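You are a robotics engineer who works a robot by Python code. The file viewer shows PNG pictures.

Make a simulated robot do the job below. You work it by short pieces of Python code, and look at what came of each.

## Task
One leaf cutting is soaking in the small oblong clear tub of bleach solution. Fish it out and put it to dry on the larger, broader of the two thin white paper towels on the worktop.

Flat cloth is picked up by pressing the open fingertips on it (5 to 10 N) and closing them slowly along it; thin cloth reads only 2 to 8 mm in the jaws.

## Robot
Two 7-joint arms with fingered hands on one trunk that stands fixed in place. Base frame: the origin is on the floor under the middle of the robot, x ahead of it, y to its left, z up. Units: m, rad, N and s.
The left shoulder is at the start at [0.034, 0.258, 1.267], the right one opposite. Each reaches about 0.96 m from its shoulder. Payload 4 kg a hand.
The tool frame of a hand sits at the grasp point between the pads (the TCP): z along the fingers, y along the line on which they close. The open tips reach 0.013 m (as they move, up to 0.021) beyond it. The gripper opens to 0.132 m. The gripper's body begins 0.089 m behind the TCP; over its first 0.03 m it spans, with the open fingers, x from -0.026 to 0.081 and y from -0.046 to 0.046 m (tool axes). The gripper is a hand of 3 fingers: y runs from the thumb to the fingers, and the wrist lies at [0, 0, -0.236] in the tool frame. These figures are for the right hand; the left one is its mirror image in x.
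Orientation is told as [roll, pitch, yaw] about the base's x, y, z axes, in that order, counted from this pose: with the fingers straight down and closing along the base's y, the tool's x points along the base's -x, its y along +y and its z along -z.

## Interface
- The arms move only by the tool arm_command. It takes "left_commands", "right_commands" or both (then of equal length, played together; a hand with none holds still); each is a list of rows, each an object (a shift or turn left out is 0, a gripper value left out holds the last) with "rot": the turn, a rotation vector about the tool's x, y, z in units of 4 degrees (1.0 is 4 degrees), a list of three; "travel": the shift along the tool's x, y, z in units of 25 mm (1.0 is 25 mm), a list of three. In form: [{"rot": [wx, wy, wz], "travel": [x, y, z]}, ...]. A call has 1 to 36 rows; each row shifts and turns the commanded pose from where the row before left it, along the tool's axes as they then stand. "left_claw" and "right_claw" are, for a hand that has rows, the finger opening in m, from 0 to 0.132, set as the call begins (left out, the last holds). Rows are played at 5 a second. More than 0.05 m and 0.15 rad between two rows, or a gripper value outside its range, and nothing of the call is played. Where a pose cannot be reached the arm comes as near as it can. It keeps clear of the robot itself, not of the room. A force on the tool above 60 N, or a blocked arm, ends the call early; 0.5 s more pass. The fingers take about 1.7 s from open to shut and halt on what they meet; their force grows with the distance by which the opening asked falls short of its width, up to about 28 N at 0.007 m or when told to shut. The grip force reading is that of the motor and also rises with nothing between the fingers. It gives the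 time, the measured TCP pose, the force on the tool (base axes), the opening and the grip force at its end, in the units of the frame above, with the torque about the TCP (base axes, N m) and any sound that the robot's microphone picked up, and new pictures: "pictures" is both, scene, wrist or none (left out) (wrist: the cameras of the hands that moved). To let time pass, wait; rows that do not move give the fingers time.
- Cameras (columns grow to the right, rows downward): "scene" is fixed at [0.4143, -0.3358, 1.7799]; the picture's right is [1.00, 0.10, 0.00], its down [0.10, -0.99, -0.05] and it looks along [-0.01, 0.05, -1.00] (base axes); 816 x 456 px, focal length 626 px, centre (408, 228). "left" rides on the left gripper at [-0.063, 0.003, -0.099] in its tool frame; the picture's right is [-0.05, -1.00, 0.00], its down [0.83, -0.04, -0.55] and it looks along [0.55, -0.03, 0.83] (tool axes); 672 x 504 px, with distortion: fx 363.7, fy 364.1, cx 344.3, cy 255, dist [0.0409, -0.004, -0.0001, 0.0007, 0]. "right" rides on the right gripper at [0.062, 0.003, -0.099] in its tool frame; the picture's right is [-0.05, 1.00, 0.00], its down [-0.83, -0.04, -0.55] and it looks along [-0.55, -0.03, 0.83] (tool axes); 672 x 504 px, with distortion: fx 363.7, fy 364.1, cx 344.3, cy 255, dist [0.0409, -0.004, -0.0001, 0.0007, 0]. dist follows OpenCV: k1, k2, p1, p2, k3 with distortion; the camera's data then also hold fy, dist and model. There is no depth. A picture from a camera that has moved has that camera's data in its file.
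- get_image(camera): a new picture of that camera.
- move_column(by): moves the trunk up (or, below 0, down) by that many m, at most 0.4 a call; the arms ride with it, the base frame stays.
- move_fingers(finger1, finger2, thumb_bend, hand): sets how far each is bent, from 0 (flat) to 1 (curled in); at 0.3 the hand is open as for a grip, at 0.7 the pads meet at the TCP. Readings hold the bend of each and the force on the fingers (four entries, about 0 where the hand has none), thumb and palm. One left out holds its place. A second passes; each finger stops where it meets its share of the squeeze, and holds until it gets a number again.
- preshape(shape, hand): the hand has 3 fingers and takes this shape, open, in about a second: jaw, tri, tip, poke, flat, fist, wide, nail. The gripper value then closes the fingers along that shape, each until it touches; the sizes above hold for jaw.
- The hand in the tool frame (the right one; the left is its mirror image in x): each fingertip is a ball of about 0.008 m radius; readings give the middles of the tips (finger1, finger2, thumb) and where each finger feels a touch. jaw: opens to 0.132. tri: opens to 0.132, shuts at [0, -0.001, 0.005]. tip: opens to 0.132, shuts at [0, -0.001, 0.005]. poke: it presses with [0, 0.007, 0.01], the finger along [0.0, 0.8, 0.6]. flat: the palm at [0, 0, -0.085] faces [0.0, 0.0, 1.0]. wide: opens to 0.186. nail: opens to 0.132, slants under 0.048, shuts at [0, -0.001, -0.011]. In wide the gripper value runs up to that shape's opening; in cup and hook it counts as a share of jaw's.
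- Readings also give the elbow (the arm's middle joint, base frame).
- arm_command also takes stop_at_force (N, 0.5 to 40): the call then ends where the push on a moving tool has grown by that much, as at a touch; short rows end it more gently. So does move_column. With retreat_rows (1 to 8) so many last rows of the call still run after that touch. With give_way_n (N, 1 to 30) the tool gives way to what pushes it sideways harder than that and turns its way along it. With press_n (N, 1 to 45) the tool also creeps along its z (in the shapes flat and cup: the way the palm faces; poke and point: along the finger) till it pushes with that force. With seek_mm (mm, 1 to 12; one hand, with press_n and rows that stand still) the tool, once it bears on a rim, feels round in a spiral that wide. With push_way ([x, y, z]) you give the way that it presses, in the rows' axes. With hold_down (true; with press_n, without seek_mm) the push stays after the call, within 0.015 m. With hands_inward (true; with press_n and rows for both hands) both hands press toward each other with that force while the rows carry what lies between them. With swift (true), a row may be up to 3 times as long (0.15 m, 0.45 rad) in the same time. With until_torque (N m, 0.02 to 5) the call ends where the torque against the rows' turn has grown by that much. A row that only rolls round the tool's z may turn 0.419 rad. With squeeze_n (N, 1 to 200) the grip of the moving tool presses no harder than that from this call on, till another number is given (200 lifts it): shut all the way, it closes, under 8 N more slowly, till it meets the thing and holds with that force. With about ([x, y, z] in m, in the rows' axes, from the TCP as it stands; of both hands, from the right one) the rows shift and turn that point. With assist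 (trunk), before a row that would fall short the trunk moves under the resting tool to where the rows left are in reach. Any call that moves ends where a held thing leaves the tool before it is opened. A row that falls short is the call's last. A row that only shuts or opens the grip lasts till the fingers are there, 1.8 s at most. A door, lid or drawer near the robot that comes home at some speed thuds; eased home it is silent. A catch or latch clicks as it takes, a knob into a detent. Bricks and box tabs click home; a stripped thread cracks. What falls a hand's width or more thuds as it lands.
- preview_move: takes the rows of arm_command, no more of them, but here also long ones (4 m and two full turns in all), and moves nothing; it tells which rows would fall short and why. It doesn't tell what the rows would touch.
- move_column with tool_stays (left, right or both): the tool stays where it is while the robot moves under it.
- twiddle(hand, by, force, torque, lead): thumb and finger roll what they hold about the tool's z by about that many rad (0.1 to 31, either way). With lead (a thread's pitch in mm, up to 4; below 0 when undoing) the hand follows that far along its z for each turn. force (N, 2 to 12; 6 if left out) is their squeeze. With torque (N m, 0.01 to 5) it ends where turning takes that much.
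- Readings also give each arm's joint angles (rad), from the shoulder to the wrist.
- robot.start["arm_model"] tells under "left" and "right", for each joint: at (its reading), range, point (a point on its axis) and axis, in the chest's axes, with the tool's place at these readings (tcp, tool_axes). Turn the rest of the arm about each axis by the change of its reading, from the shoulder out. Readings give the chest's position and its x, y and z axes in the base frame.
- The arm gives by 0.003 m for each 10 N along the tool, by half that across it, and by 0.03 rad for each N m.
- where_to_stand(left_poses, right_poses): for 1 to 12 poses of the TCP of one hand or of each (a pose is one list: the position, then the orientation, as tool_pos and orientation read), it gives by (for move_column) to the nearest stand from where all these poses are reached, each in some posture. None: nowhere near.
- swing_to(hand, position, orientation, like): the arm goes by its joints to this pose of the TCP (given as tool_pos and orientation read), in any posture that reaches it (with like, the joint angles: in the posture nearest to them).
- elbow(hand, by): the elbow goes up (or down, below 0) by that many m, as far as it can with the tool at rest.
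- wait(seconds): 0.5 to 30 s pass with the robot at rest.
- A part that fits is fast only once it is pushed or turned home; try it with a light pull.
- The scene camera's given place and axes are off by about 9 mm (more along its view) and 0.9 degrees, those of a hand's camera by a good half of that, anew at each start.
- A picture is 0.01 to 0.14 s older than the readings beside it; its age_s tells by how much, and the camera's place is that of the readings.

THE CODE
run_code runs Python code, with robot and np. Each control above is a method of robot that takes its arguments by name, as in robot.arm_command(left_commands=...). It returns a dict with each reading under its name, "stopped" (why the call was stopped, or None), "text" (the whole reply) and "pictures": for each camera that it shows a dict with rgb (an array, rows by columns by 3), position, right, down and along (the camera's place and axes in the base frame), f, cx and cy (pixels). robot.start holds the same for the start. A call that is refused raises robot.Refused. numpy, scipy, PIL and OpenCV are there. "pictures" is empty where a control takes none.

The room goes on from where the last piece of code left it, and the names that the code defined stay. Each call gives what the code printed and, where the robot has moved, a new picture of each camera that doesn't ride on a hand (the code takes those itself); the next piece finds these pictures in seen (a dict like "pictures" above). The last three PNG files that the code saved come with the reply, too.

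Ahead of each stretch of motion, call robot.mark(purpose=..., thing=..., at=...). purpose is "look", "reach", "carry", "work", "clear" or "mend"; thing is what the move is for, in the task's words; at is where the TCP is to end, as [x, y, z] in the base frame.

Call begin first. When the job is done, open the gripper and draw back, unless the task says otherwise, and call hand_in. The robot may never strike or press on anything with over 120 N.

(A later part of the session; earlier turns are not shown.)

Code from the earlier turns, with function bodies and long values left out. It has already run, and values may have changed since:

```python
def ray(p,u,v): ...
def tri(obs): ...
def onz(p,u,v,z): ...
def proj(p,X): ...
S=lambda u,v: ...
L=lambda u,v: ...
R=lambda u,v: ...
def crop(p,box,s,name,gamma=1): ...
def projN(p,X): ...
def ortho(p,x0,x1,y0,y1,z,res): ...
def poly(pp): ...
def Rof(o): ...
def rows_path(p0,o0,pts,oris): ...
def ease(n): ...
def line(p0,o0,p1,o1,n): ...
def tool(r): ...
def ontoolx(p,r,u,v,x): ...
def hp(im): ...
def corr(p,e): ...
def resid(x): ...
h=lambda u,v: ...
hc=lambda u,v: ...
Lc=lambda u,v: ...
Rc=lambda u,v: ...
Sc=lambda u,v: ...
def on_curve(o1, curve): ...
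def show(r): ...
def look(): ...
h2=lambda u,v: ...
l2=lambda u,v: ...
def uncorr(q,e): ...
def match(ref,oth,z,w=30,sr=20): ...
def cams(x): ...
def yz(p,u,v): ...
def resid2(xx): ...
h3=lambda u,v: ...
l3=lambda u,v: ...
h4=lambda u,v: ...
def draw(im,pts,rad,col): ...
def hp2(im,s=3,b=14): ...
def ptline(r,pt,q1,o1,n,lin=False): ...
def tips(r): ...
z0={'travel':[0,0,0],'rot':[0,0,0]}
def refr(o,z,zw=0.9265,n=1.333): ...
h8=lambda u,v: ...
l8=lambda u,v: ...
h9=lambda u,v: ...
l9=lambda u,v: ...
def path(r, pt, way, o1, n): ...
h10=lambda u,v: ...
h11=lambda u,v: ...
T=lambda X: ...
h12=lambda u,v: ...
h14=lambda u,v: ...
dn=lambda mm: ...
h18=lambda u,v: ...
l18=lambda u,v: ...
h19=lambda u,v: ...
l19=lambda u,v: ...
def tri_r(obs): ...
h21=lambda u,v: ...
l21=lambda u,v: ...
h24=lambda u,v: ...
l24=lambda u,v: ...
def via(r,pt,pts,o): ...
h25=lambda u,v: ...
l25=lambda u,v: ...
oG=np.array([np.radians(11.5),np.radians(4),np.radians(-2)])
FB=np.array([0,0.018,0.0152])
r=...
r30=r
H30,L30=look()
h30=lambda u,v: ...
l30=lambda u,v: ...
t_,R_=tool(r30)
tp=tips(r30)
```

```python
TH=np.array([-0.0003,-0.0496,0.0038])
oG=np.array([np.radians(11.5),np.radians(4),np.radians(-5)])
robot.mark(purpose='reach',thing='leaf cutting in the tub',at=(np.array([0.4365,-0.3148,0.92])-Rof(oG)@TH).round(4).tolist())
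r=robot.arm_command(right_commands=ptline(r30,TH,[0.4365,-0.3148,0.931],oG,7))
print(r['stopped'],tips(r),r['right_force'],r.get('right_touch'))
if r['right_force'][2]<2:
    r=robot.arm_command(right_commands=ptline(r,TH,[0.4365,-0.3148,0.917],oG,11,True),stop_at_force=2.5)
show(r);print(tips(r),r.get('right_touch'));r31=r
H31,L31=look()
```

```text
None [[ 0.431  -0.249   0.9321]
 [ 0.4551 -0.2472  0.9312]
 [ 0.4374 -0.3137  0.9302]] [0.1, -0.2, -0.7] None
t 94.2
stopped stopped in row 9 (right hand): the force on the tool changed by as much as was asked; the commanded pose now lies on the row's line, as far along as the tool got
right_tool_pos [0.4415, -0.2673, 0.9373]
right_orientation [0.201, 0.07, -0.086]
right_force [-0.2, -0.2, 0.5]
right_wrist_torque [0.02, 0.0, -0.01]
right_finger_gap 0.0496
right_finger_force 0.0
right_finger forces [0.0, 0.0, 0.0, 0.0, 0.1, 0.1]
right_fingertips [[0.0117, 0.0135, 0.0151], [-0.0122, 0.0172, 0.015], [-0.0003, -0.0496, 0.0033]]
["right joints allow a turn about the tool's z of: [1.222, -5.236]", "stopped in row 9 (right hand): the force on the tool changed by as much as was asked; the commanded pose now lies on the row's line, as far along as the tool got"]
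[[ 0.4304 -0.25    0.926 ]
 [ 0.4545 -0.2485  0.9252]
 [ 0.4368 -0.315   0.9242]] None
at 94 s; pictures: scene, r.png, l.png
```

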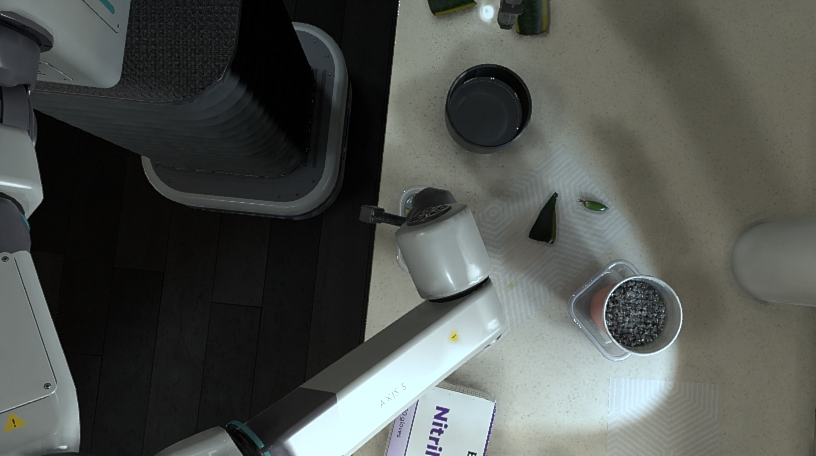

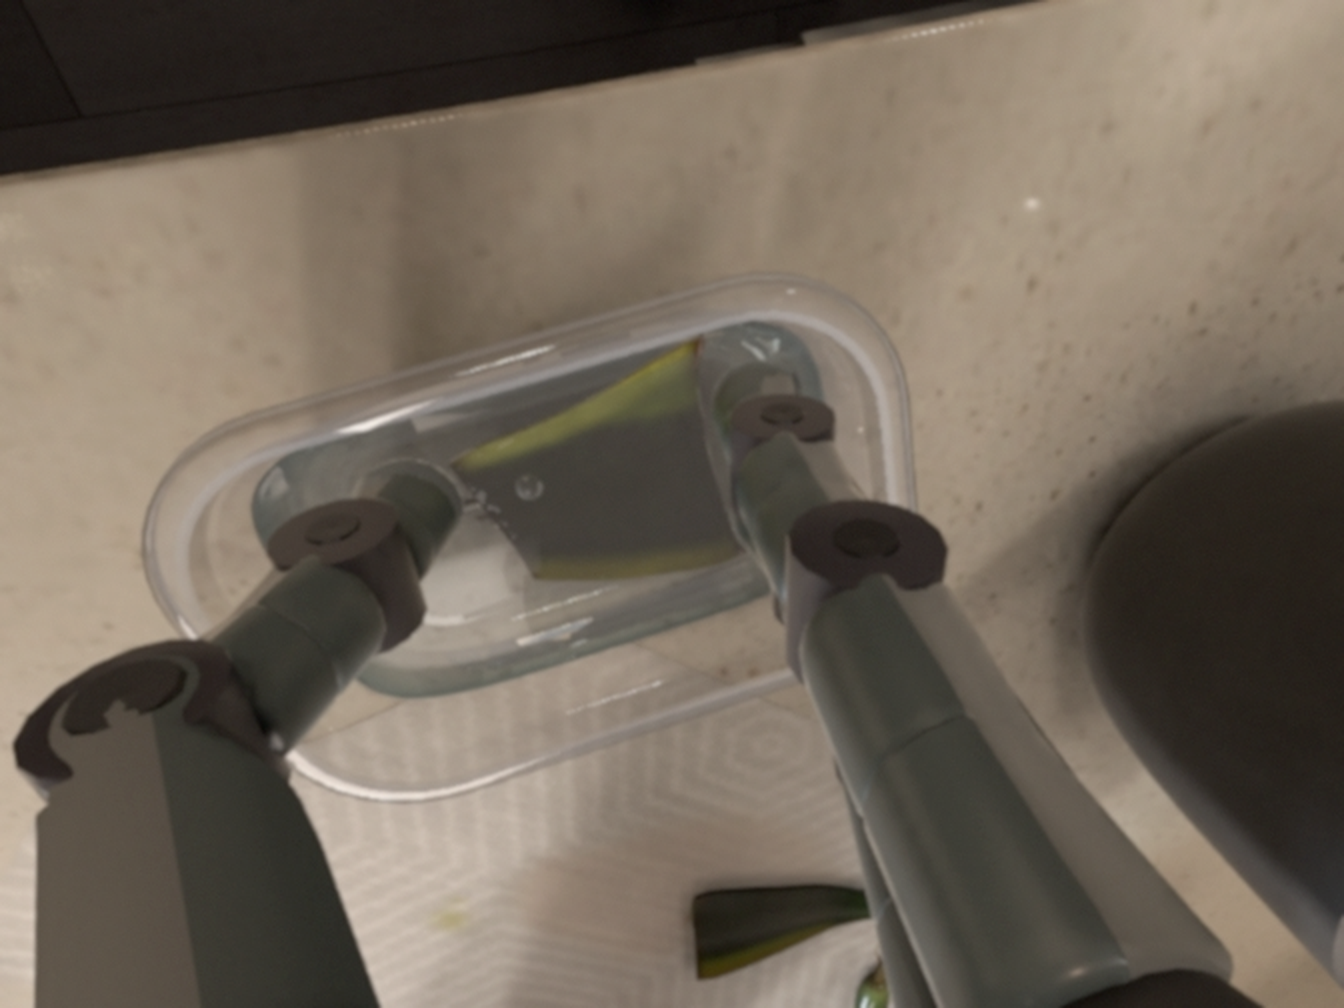

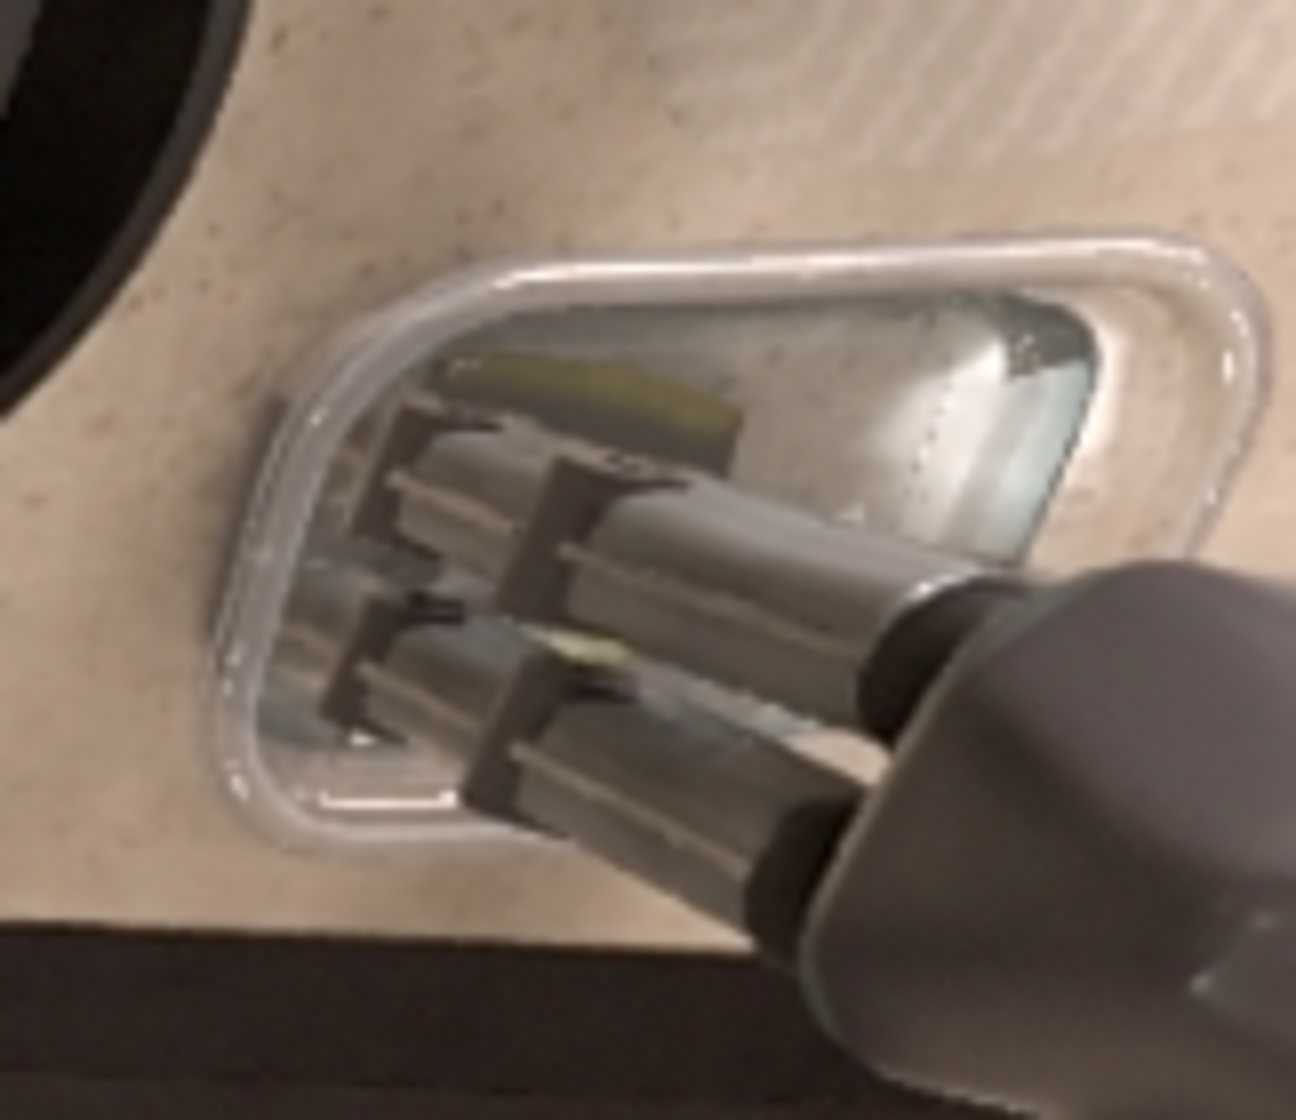

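```python
q=tips(r31)[2]
r=robot.arm_command(right_commands=via(r31,TH,[[q[0],q[1],z] for z in (0.9222,0.921,0.920,0.9195,0.9195)],np.array(r31['right_orientation'])),squeeze_n=8)
show(r);print(tips(r),r.get('right_touch'));r32=r
H32,L32=look()
```

```text
t 95.8
stopped None
right_tool_pos [0.4426, -0.267, 0.9371]
right_orientation [0.193, 0.066, -0.086]
right_force [0.4, 1.0, 6.7]
right_wrist_torque [-0.29, 0.02, 0.01]
right_finger_gap 0.0496
right_finger_force 3.4
right_finger forces [0.4, 0.0, 0.0, 0.0, 6.8, 0.0]
right_fingertips [[0.0117, 0.0135, 0.0151], [-0.0122, 0.0172, 0.015], [-0.0003, -0.0496, 0.0033]]
["right joints allow a turn about the tool's z of: [1.222, -5.236]"]
[[ 0.4316 -0.2498  0.9257]
 [ 0.4557 -0.2483  0.9249]
 [ 0.4379 -0.3148  0.9244]] [[0.0162, 0.0179, 0.0231], None, [-0.0051, -0.055, 0.0134]]
at 96 s; pictures: scene, r.png, l.png
```

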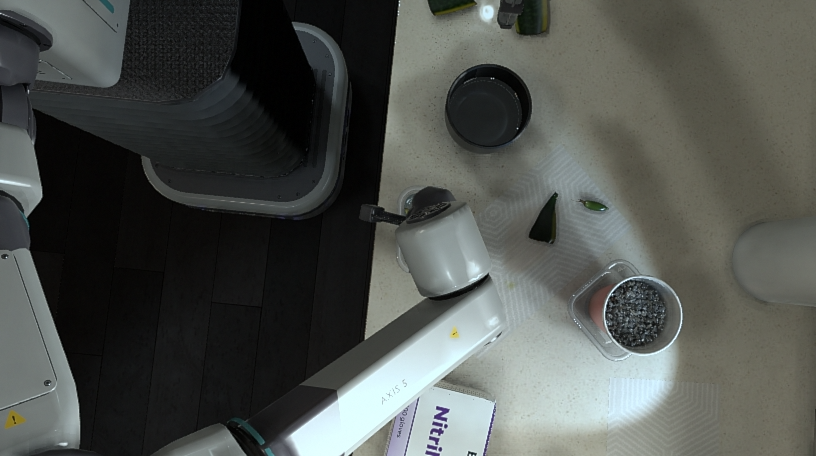

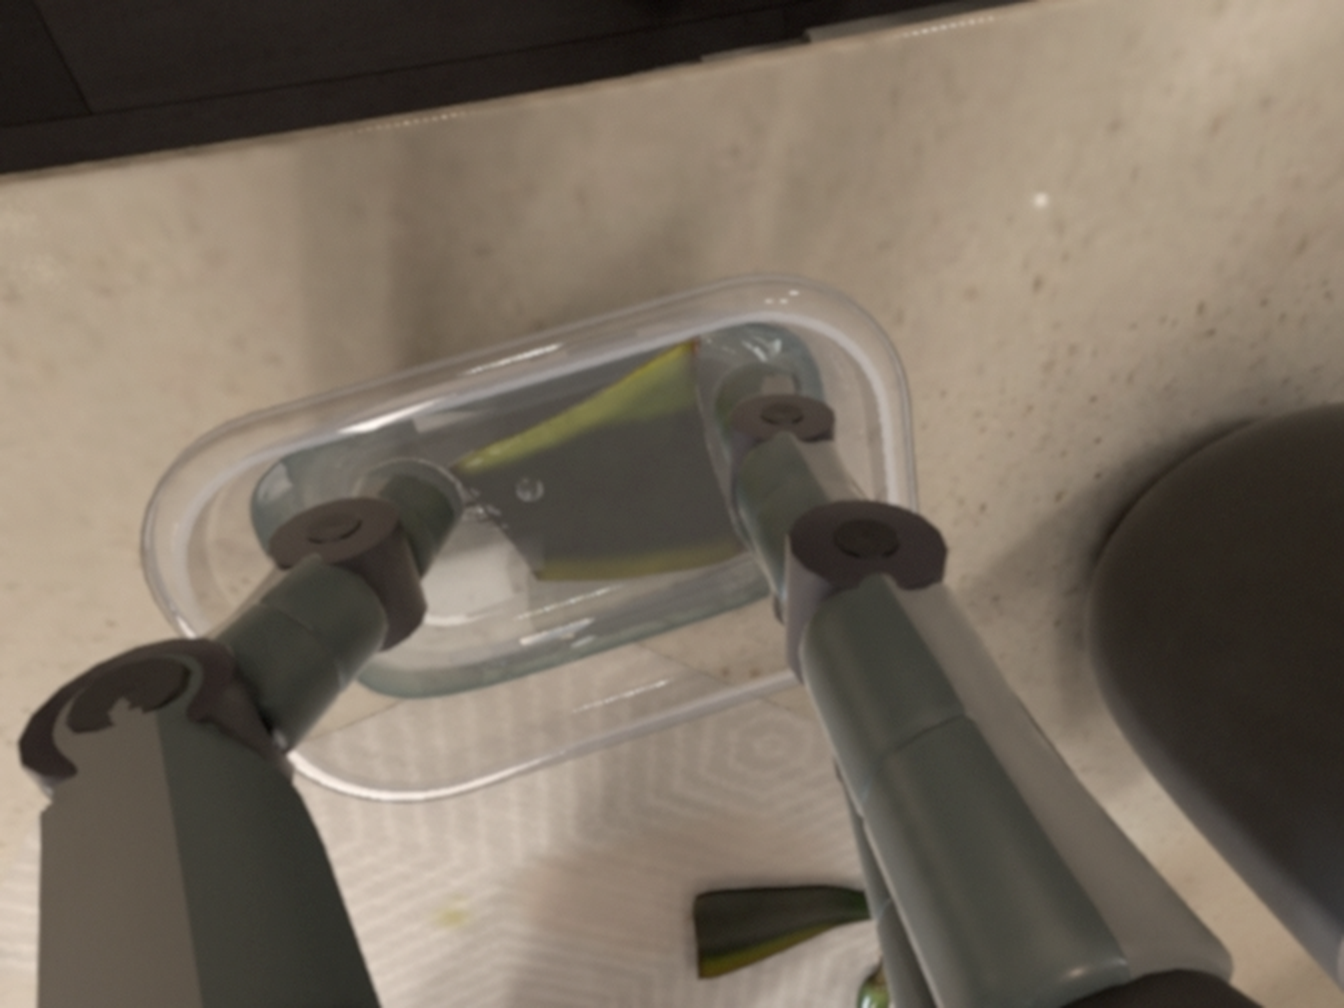

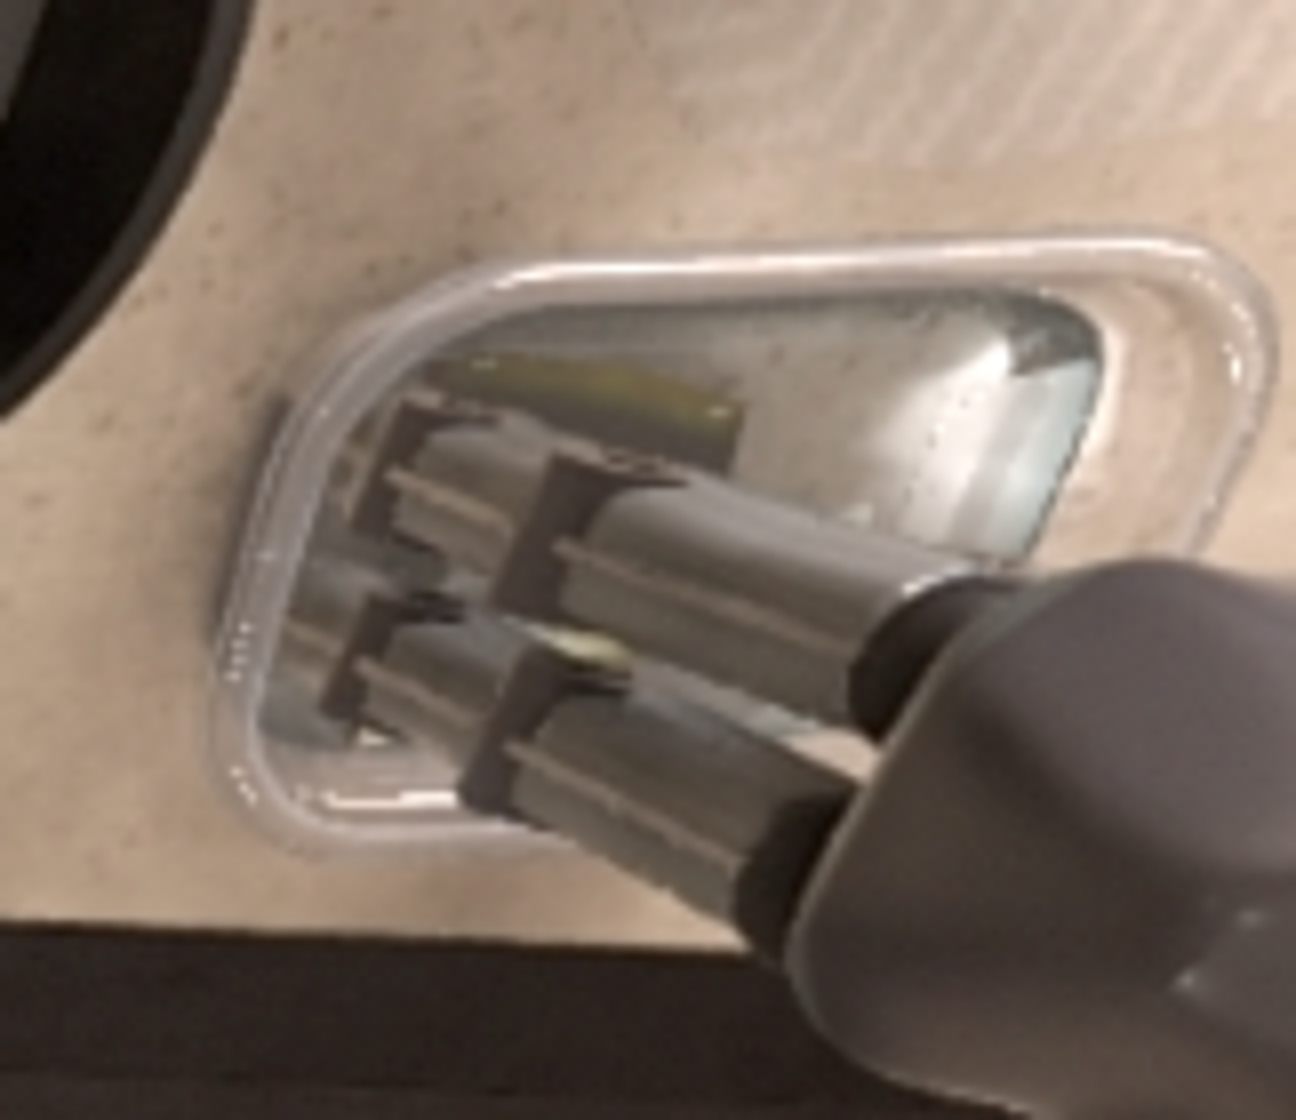

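```python
o31=np.array(r31['right_orientation']);q=tips(r31)[2]
cmd=np.array([q[0],q[1],0.9195])-Rof(o31)@TH
oG=np.array([np.radians(7.8),np.radians(1),np.radians(-7)])
tg=np.array([0.4335,-0.3175,0.9236])
ps=[np.array([q[0],q[1],0.9248])]+[np.array([q[0],q[1],0.9248])*(1-k)+np.array([tg[0],tg[1],0.9248])*k for k in (0.3,0.7,1)]+[tg+[0,0,0.0004],tg-[0,0,0.0006]]
os_=[o31]+[o31+(oG-o31)*k for k in (0.15,0.45,0.8,1,1)]
r=robot.arm_command(right_commands=rows_path(cmd,o31,[p-Rof(o)@TH for p,o in zip(ps,os_)],os_))
show(r);print(tips(r),r.get('right_touch'));r33=r
H33,L33=look()
h33=lambda u,v:(H33,u/2-.5,v/2-.5)
crop(H33,(170,150,450,330),5,'r2.png',0.7)
```

```text
t 96.7
stopped stopped in row 3 (right hand): the held thing left the tool; the commanded pose is now the measured one
right_tool_pos [0.4403, -0.2683, 0.9379]
right_orientation [0.197, 0.065, -0.085]
right_force [0.0, -0.2, 0.0]
right_wrist_torque [0.04, -0.01, -0.02]
right_finger_gap 0.0491
right_finger_force 0.1
right_finger forces [0.1, 0.0, 0.0, 0.0, 0.0, 0.0]
right_fingertips [[0.0117, 0.0135, 0.0151], [-0.0122, 0.0172, 0.015], [-0.0003, -0.0496, 0.0033]]
["right joints allow a turn about the tool's z of: [1.222, -5.236]", 'stopped in row 3 (right hand): the held thing left the tool; the commanded pose is now the measured one']
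[[ 0.4293 -0.2511  0.9265]
 [ 0.4534 -0.2495  0.9258]
 [ 0.4357 -0.3161  0.925 ]] None
at 97 s; pictures: scene, r.png, l.png, r2.png
```

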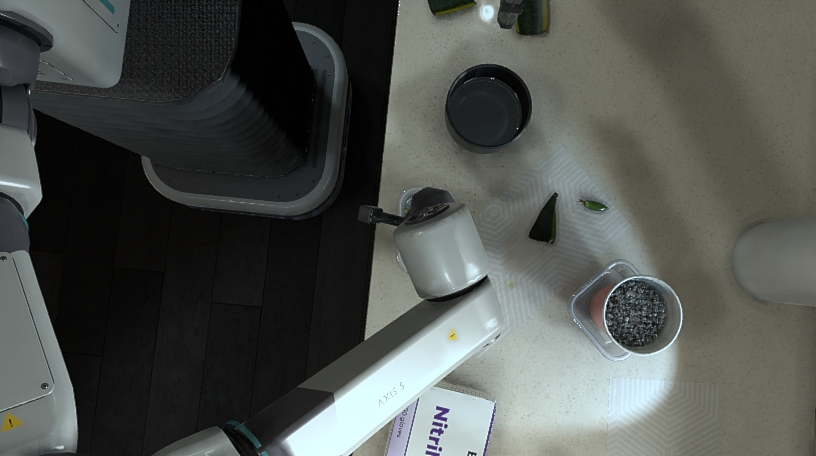

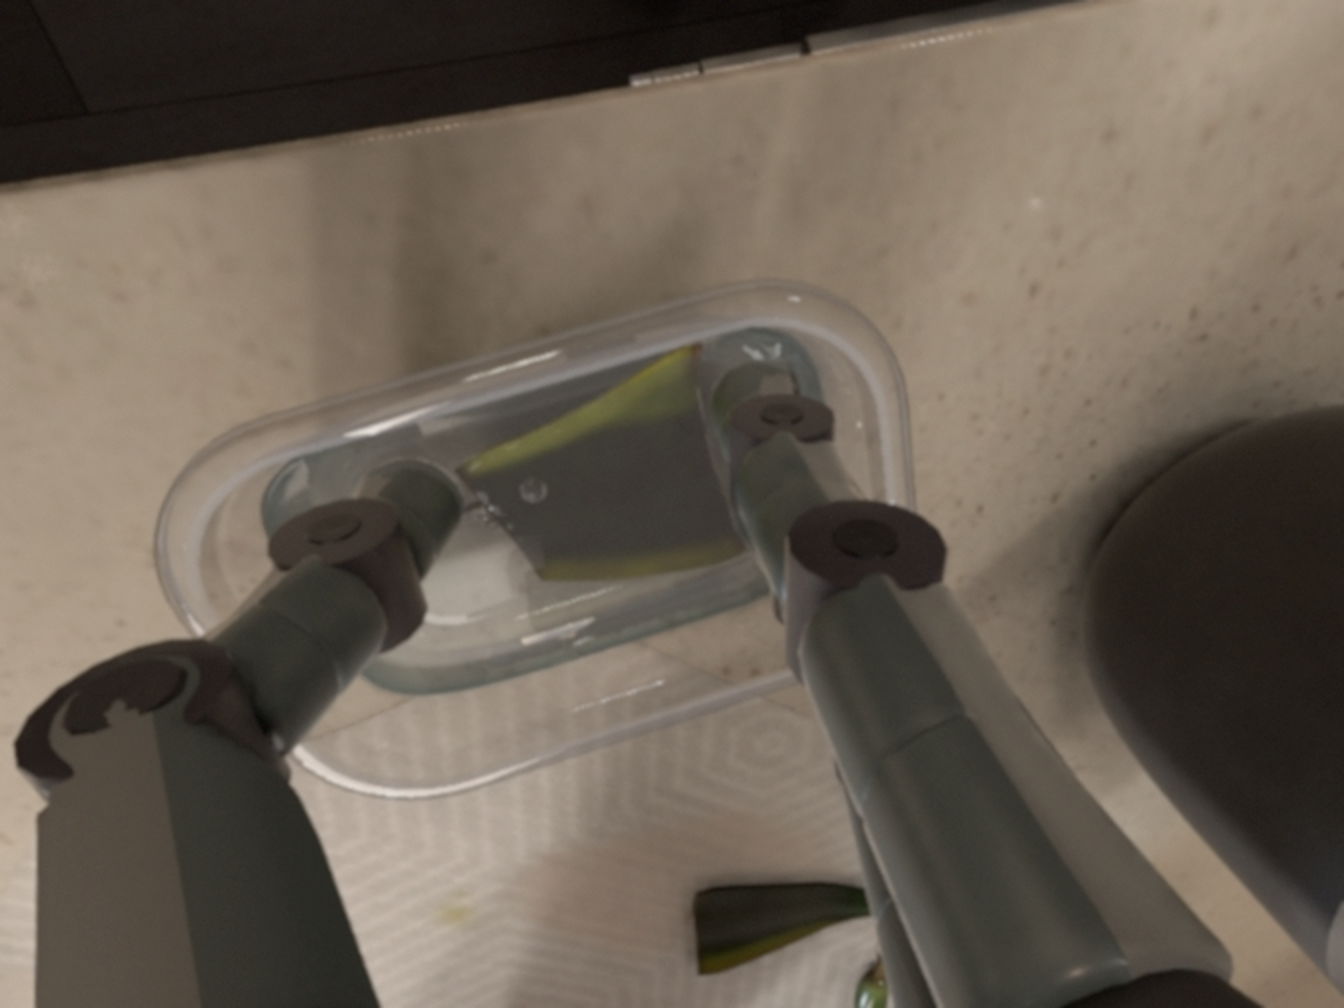

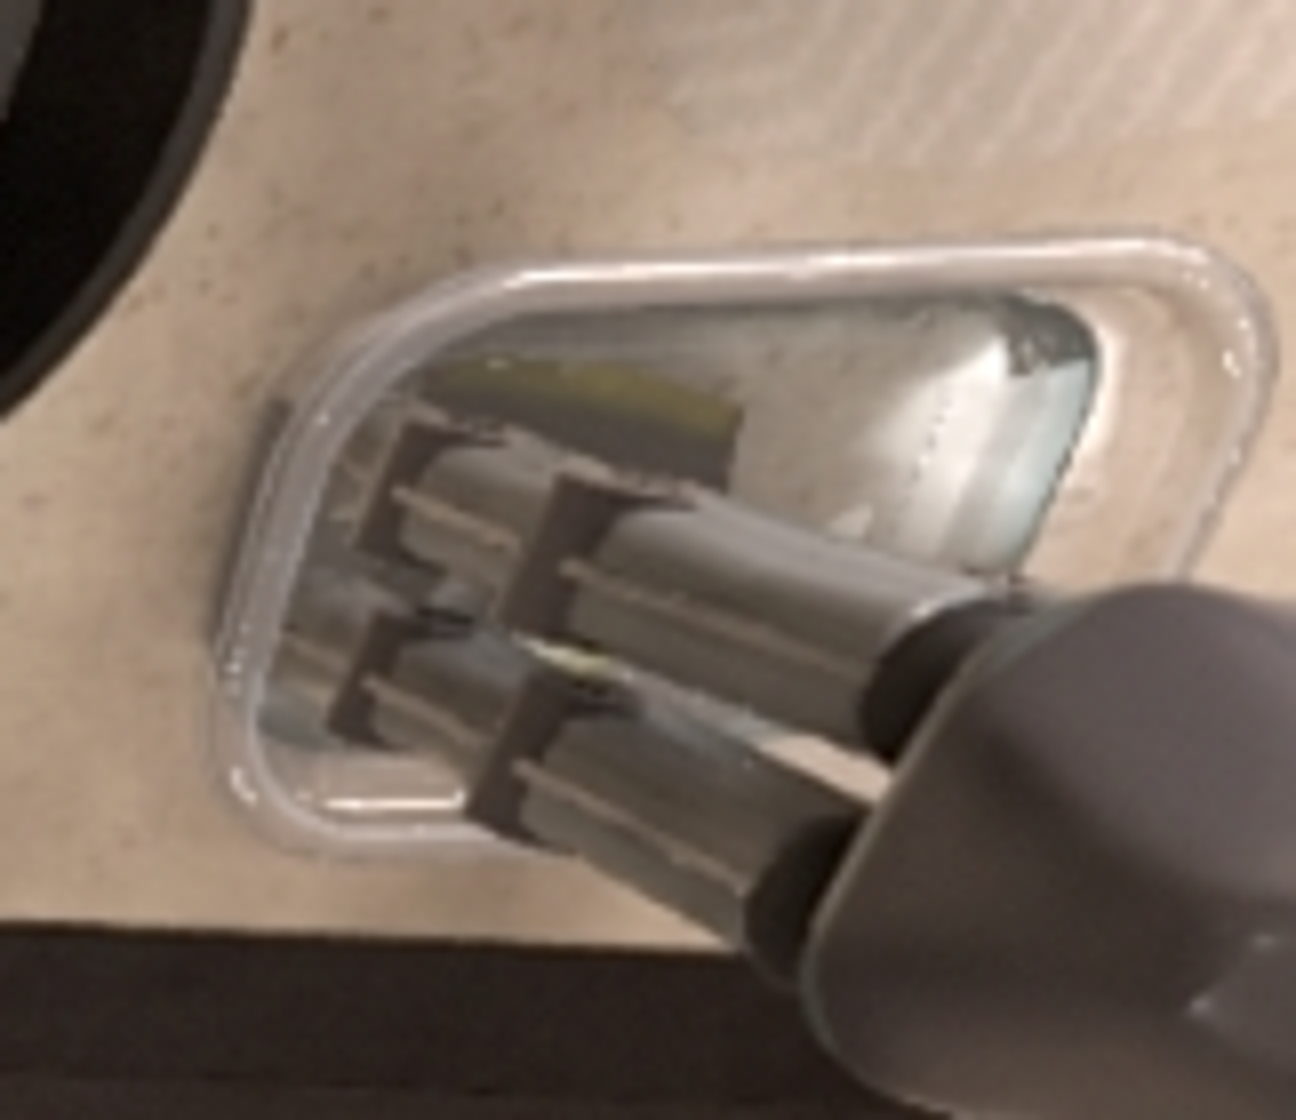

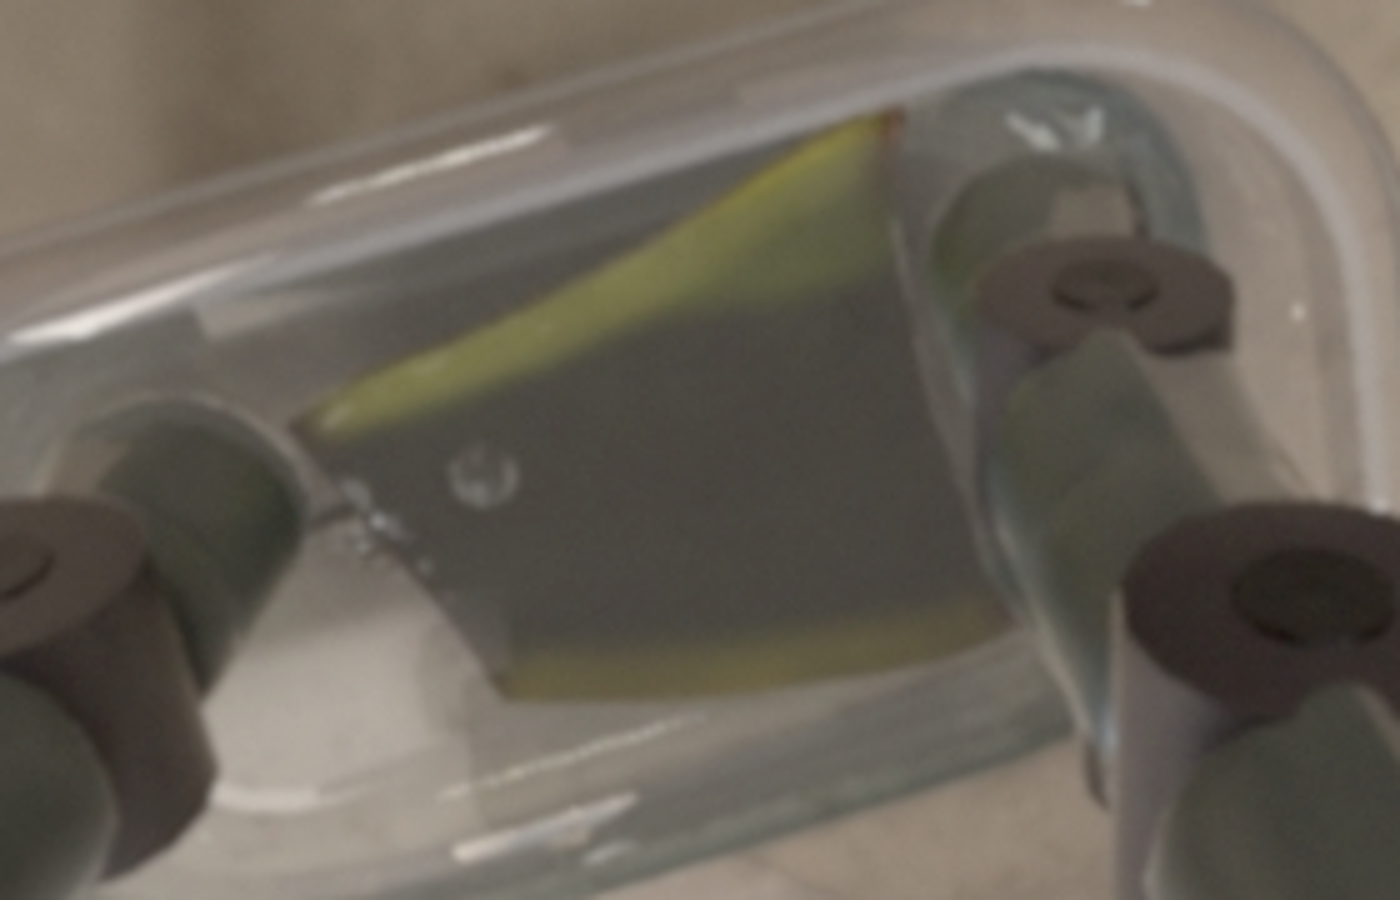

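```python
show(r33)
print(oG, TH)
cams=look()
print([k for k in r33.keys()])
```

```text
t 96.7
stopped stopped in row 3 (right hand): the held thing left the tool; the commanded pose is now the measured one
right_tool_pos [0.4403, -0.2683, 0.9379]
right_orientation [0.197, 0.065, -0.085]
right_force [0.0, -0.2, 0.0]
right_wrist_torque [0.04, -0.01, -0.02]
right_finger_gap 0.0491
right_finger_force 0.1
right_finger forces [0.1, 0.0, 0.0, 0.0, 0.0, 0.0]
right_fingertips [[0.0117, 0.0135, 0.0151], [-0.0122, 0.0172, 0.015], [-0.0003, -0.0496, 0.0033]]
["right joints allow a turn about the tool's z of: [1.222, -5.236]", 'stopped in row 3 (right hand): the held thing left the tool; the commanded pose is now the measured one']
[ 0.1361  0.0175 -0.1222] [-0.0003 -0.0496  0.0038]
['stopped', 'text', 't', 'left_tool_pos', 'left_orientation', 'left_force', 'left_wrist_torque', 'left_finger_gap', 'left_finger_force', 'left_shape', 'left_bend', 'left_finger forces', 'left_fingertips', 'left_joint angles', 'left_elbow', 'right_tool_pos', 'right_orientation', 'right_force', 'right_wrist_torque', 'right_finger_gap', 'right_finger_force', 'right_shape', 'right_bend', 'right_finger forces', 'right_fingertips', 'right_joint angles', 'right_elbow', "right joints allow a turn about the tool's z of", 'trunk travel left (down, up)', 'chest position', 'chest axes', 'stopped in row 3 (right hand)', 'pictures']
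at 97 s; pictures: r.png, l.png
```

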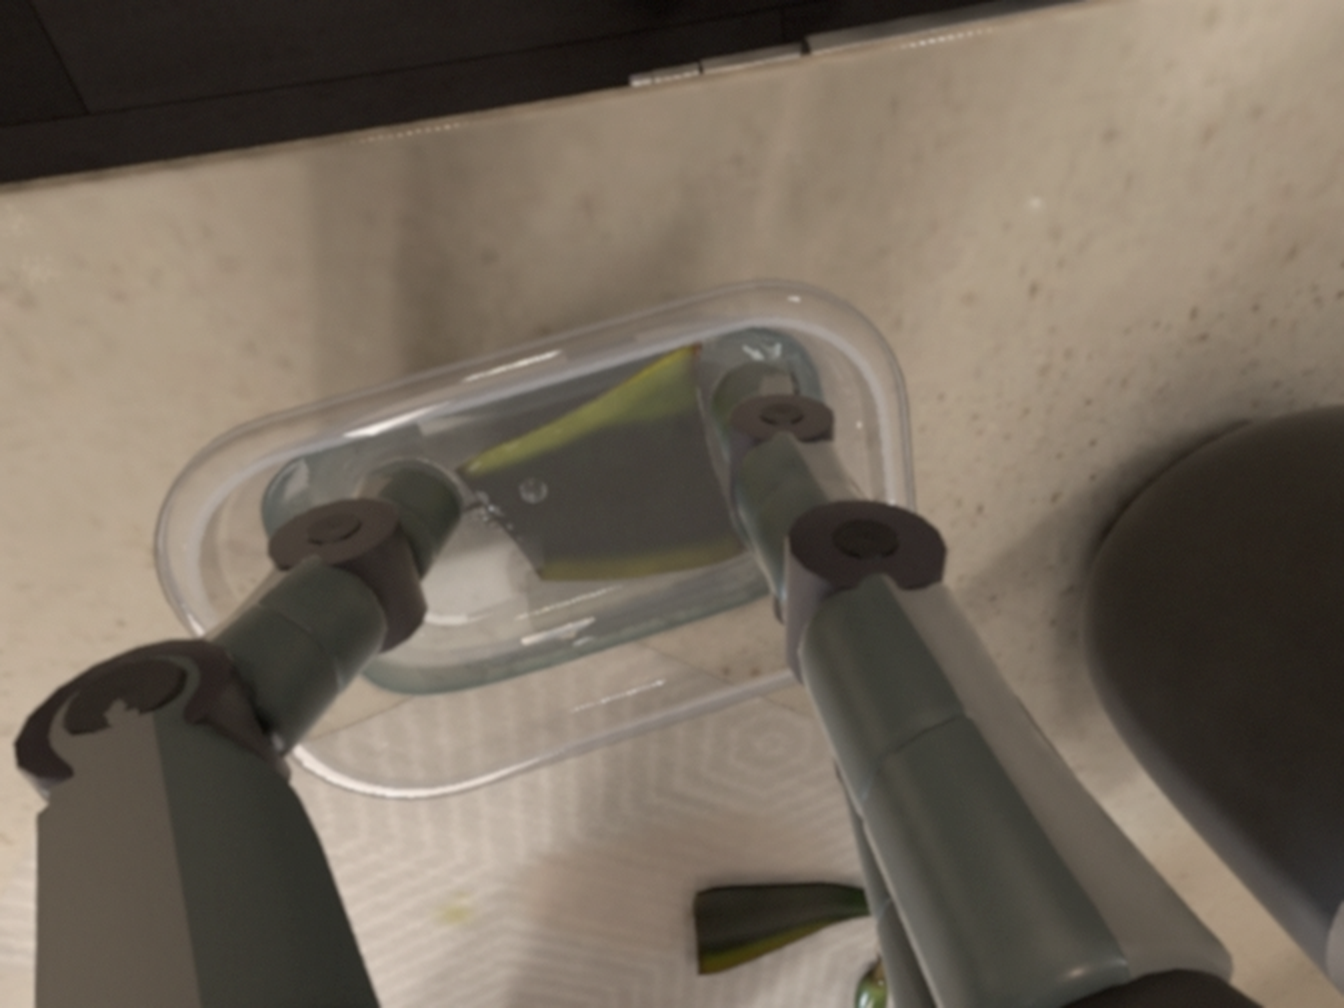

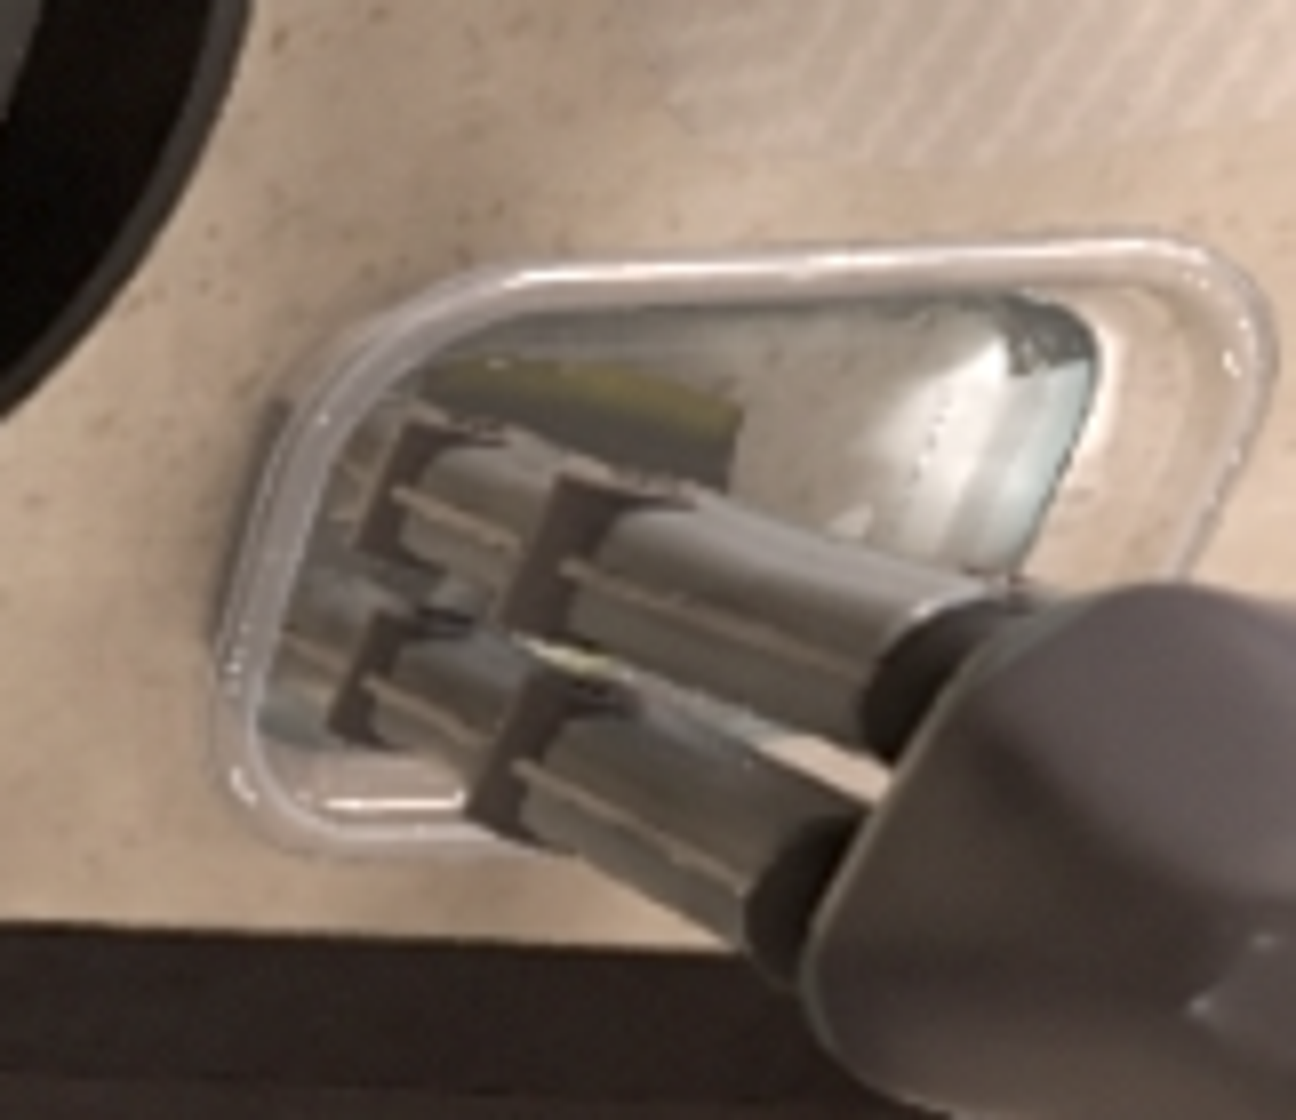

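```python
q=np.array([0.4335,-0.3175,0.9238])
Rg=Rof(oG); tcp=q-Rg@np.array(TH)
print(tcp,[tcp+Rg@np.array(f) for f in r33['right_fingertips']])
robot.mark(purpose='reach',thing='leaf cutting',at=tcp.tolist())
rows=ptline(r33,np.array(TH),q,oG,5)
r34=robot.arm_command(right_commands=rows+[z0],stop_at_force=4)
show(r34);print(tips(r34)); print(r34.get('right_touch'), r34['right_bend'])
cams=look()
```

```text
[ 0.4393 -0.2692  0.9343] [array([ 0.4294, -0.2525,  0.9214]), array([ 0.4535, -0.2517,  0.9216]), array([ 0.4335, -0.3176,  0.9243])]
t 98.1
stopped None
right_tool_pos [0.439, -0.2693, 0.9348]
right_orientation [0.141, 0.026, -0.122]
right_force [0.9, -0.4, 1.1]
right_wrist_torque [0.01, -0.03, -0.01]
right_finger_gap 0.0488
right_finger_force 0.0
right_finger forces [0.1, 0.1, 0.0, 0.0, 0.0, 0.0]
right_fingertips [[0.0117, 0.0135, 0.0151], [-0.0122, 0.0172, 0.015], [-0.0003, -0.0496, 0.0033]]
["right joints allow a turn about the tool's z of: [1.047, -5.236]"]
[[ 0.4289 -0.2525  0.9221]
 [ 0.4531 -0.2517  0.9221]
 [ 0.4331 -0.3176  0.9246]]
None [0.61, 0.6, 0.47]
at 98 s; pictures: scene, r.png, l.png
```

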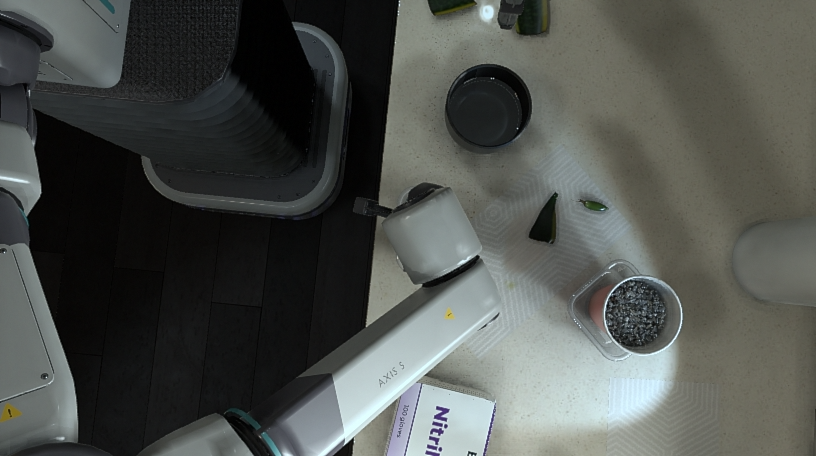

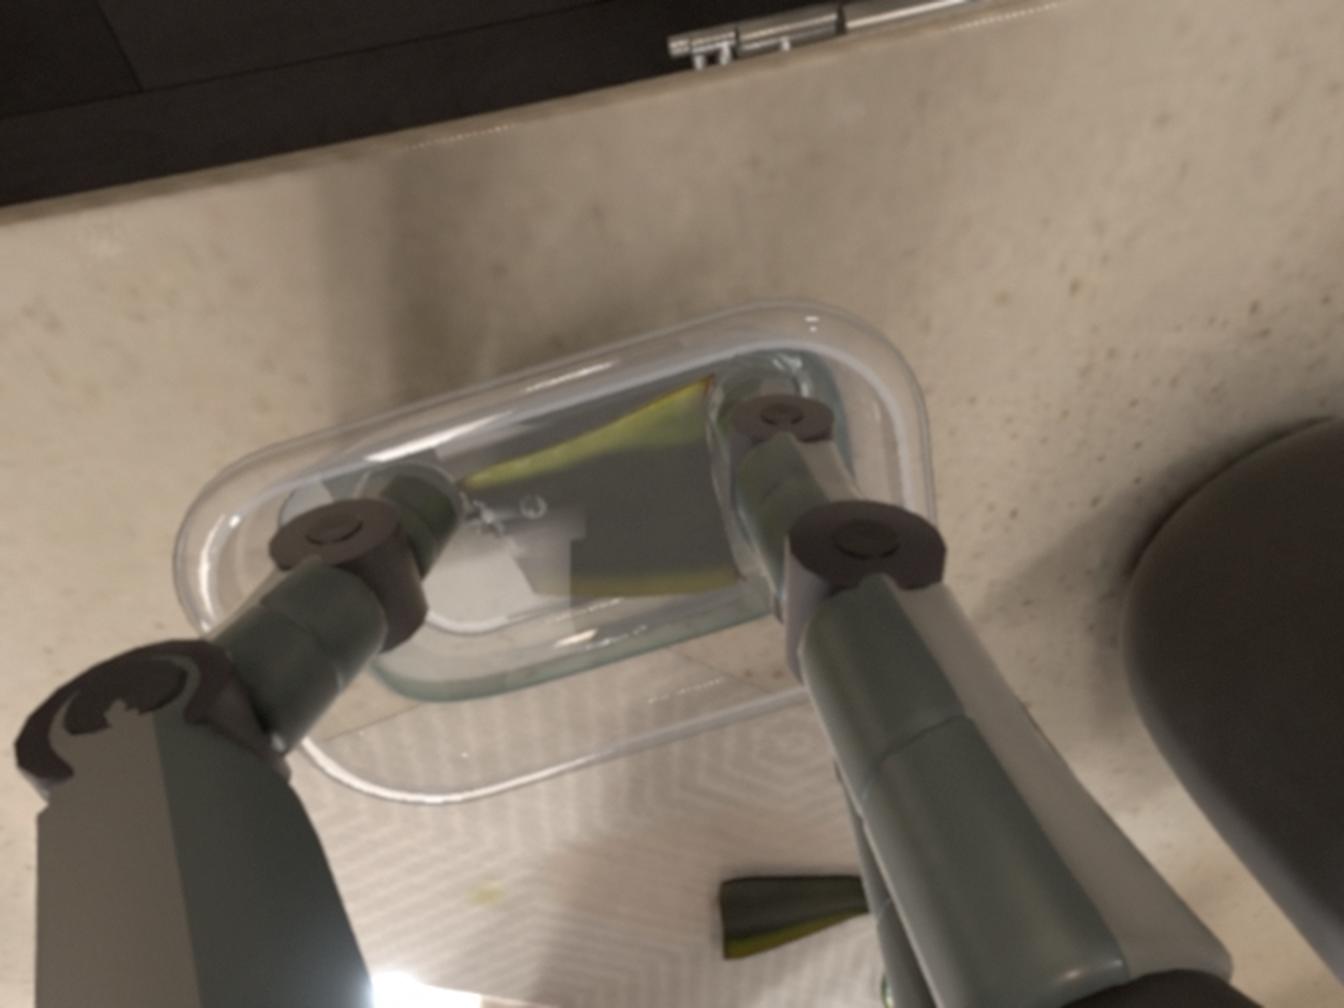

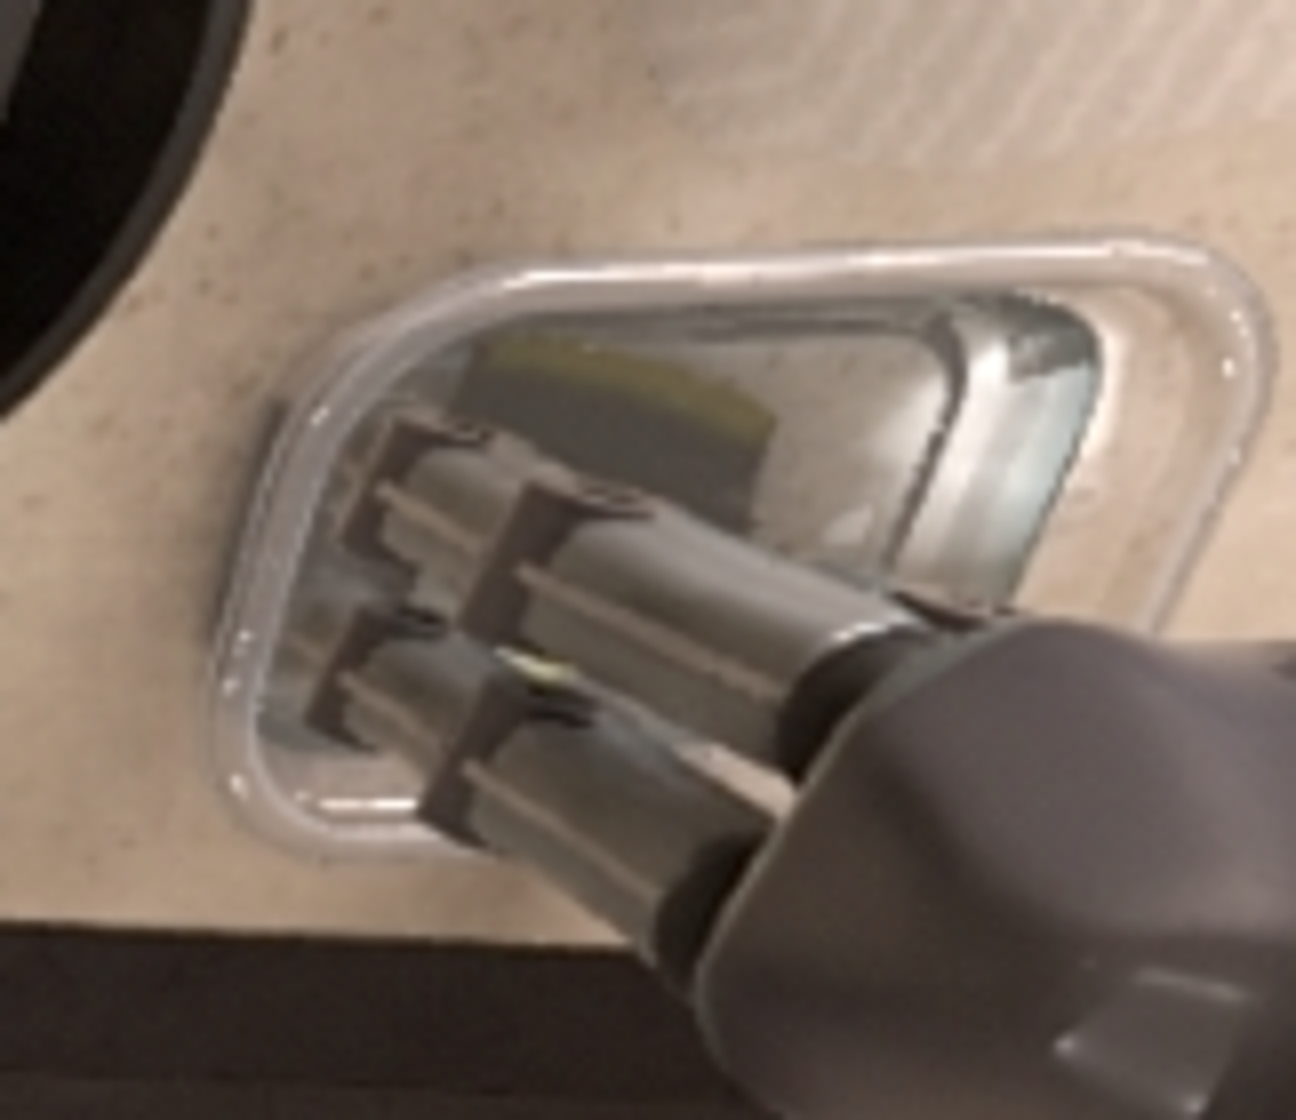

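```python
cr,cl=cams
for n,(u,v),z in [('BL',(462,485),0.921),('TL',(712,378),0.927),('BR',(535,597),0.916),('TR',(738,580),0.917)]:
    p=refr((cr,u/2,v/2),z) if z<0.9265 else onz(cr,u/2,v/2,z)
    t_,R_=tool(r34)
    print(n,p,R_.T@(p-t_))
a=robot.get_image(camera='right')['pictures']['right']
crop(a,(160,160,420,330),5,'c.png',0.8)
```

```text
BL [ 0.4324 -0.3084  0.921 ] [ 0.0014 -0.0411  0.0081]
TL [ 0.4211 -0.2613  0.927 ] [0.0185 0.0046 0.009 ]
BR [ 0.4626 -0.3041  0.916 ] [-0.0281 -0.0339  0.0134]
TR [ 0.4698 -0.2624  0.917 ] [-0.0301  0.0081  0.0183]
at 98 s; pictures: c.png
```

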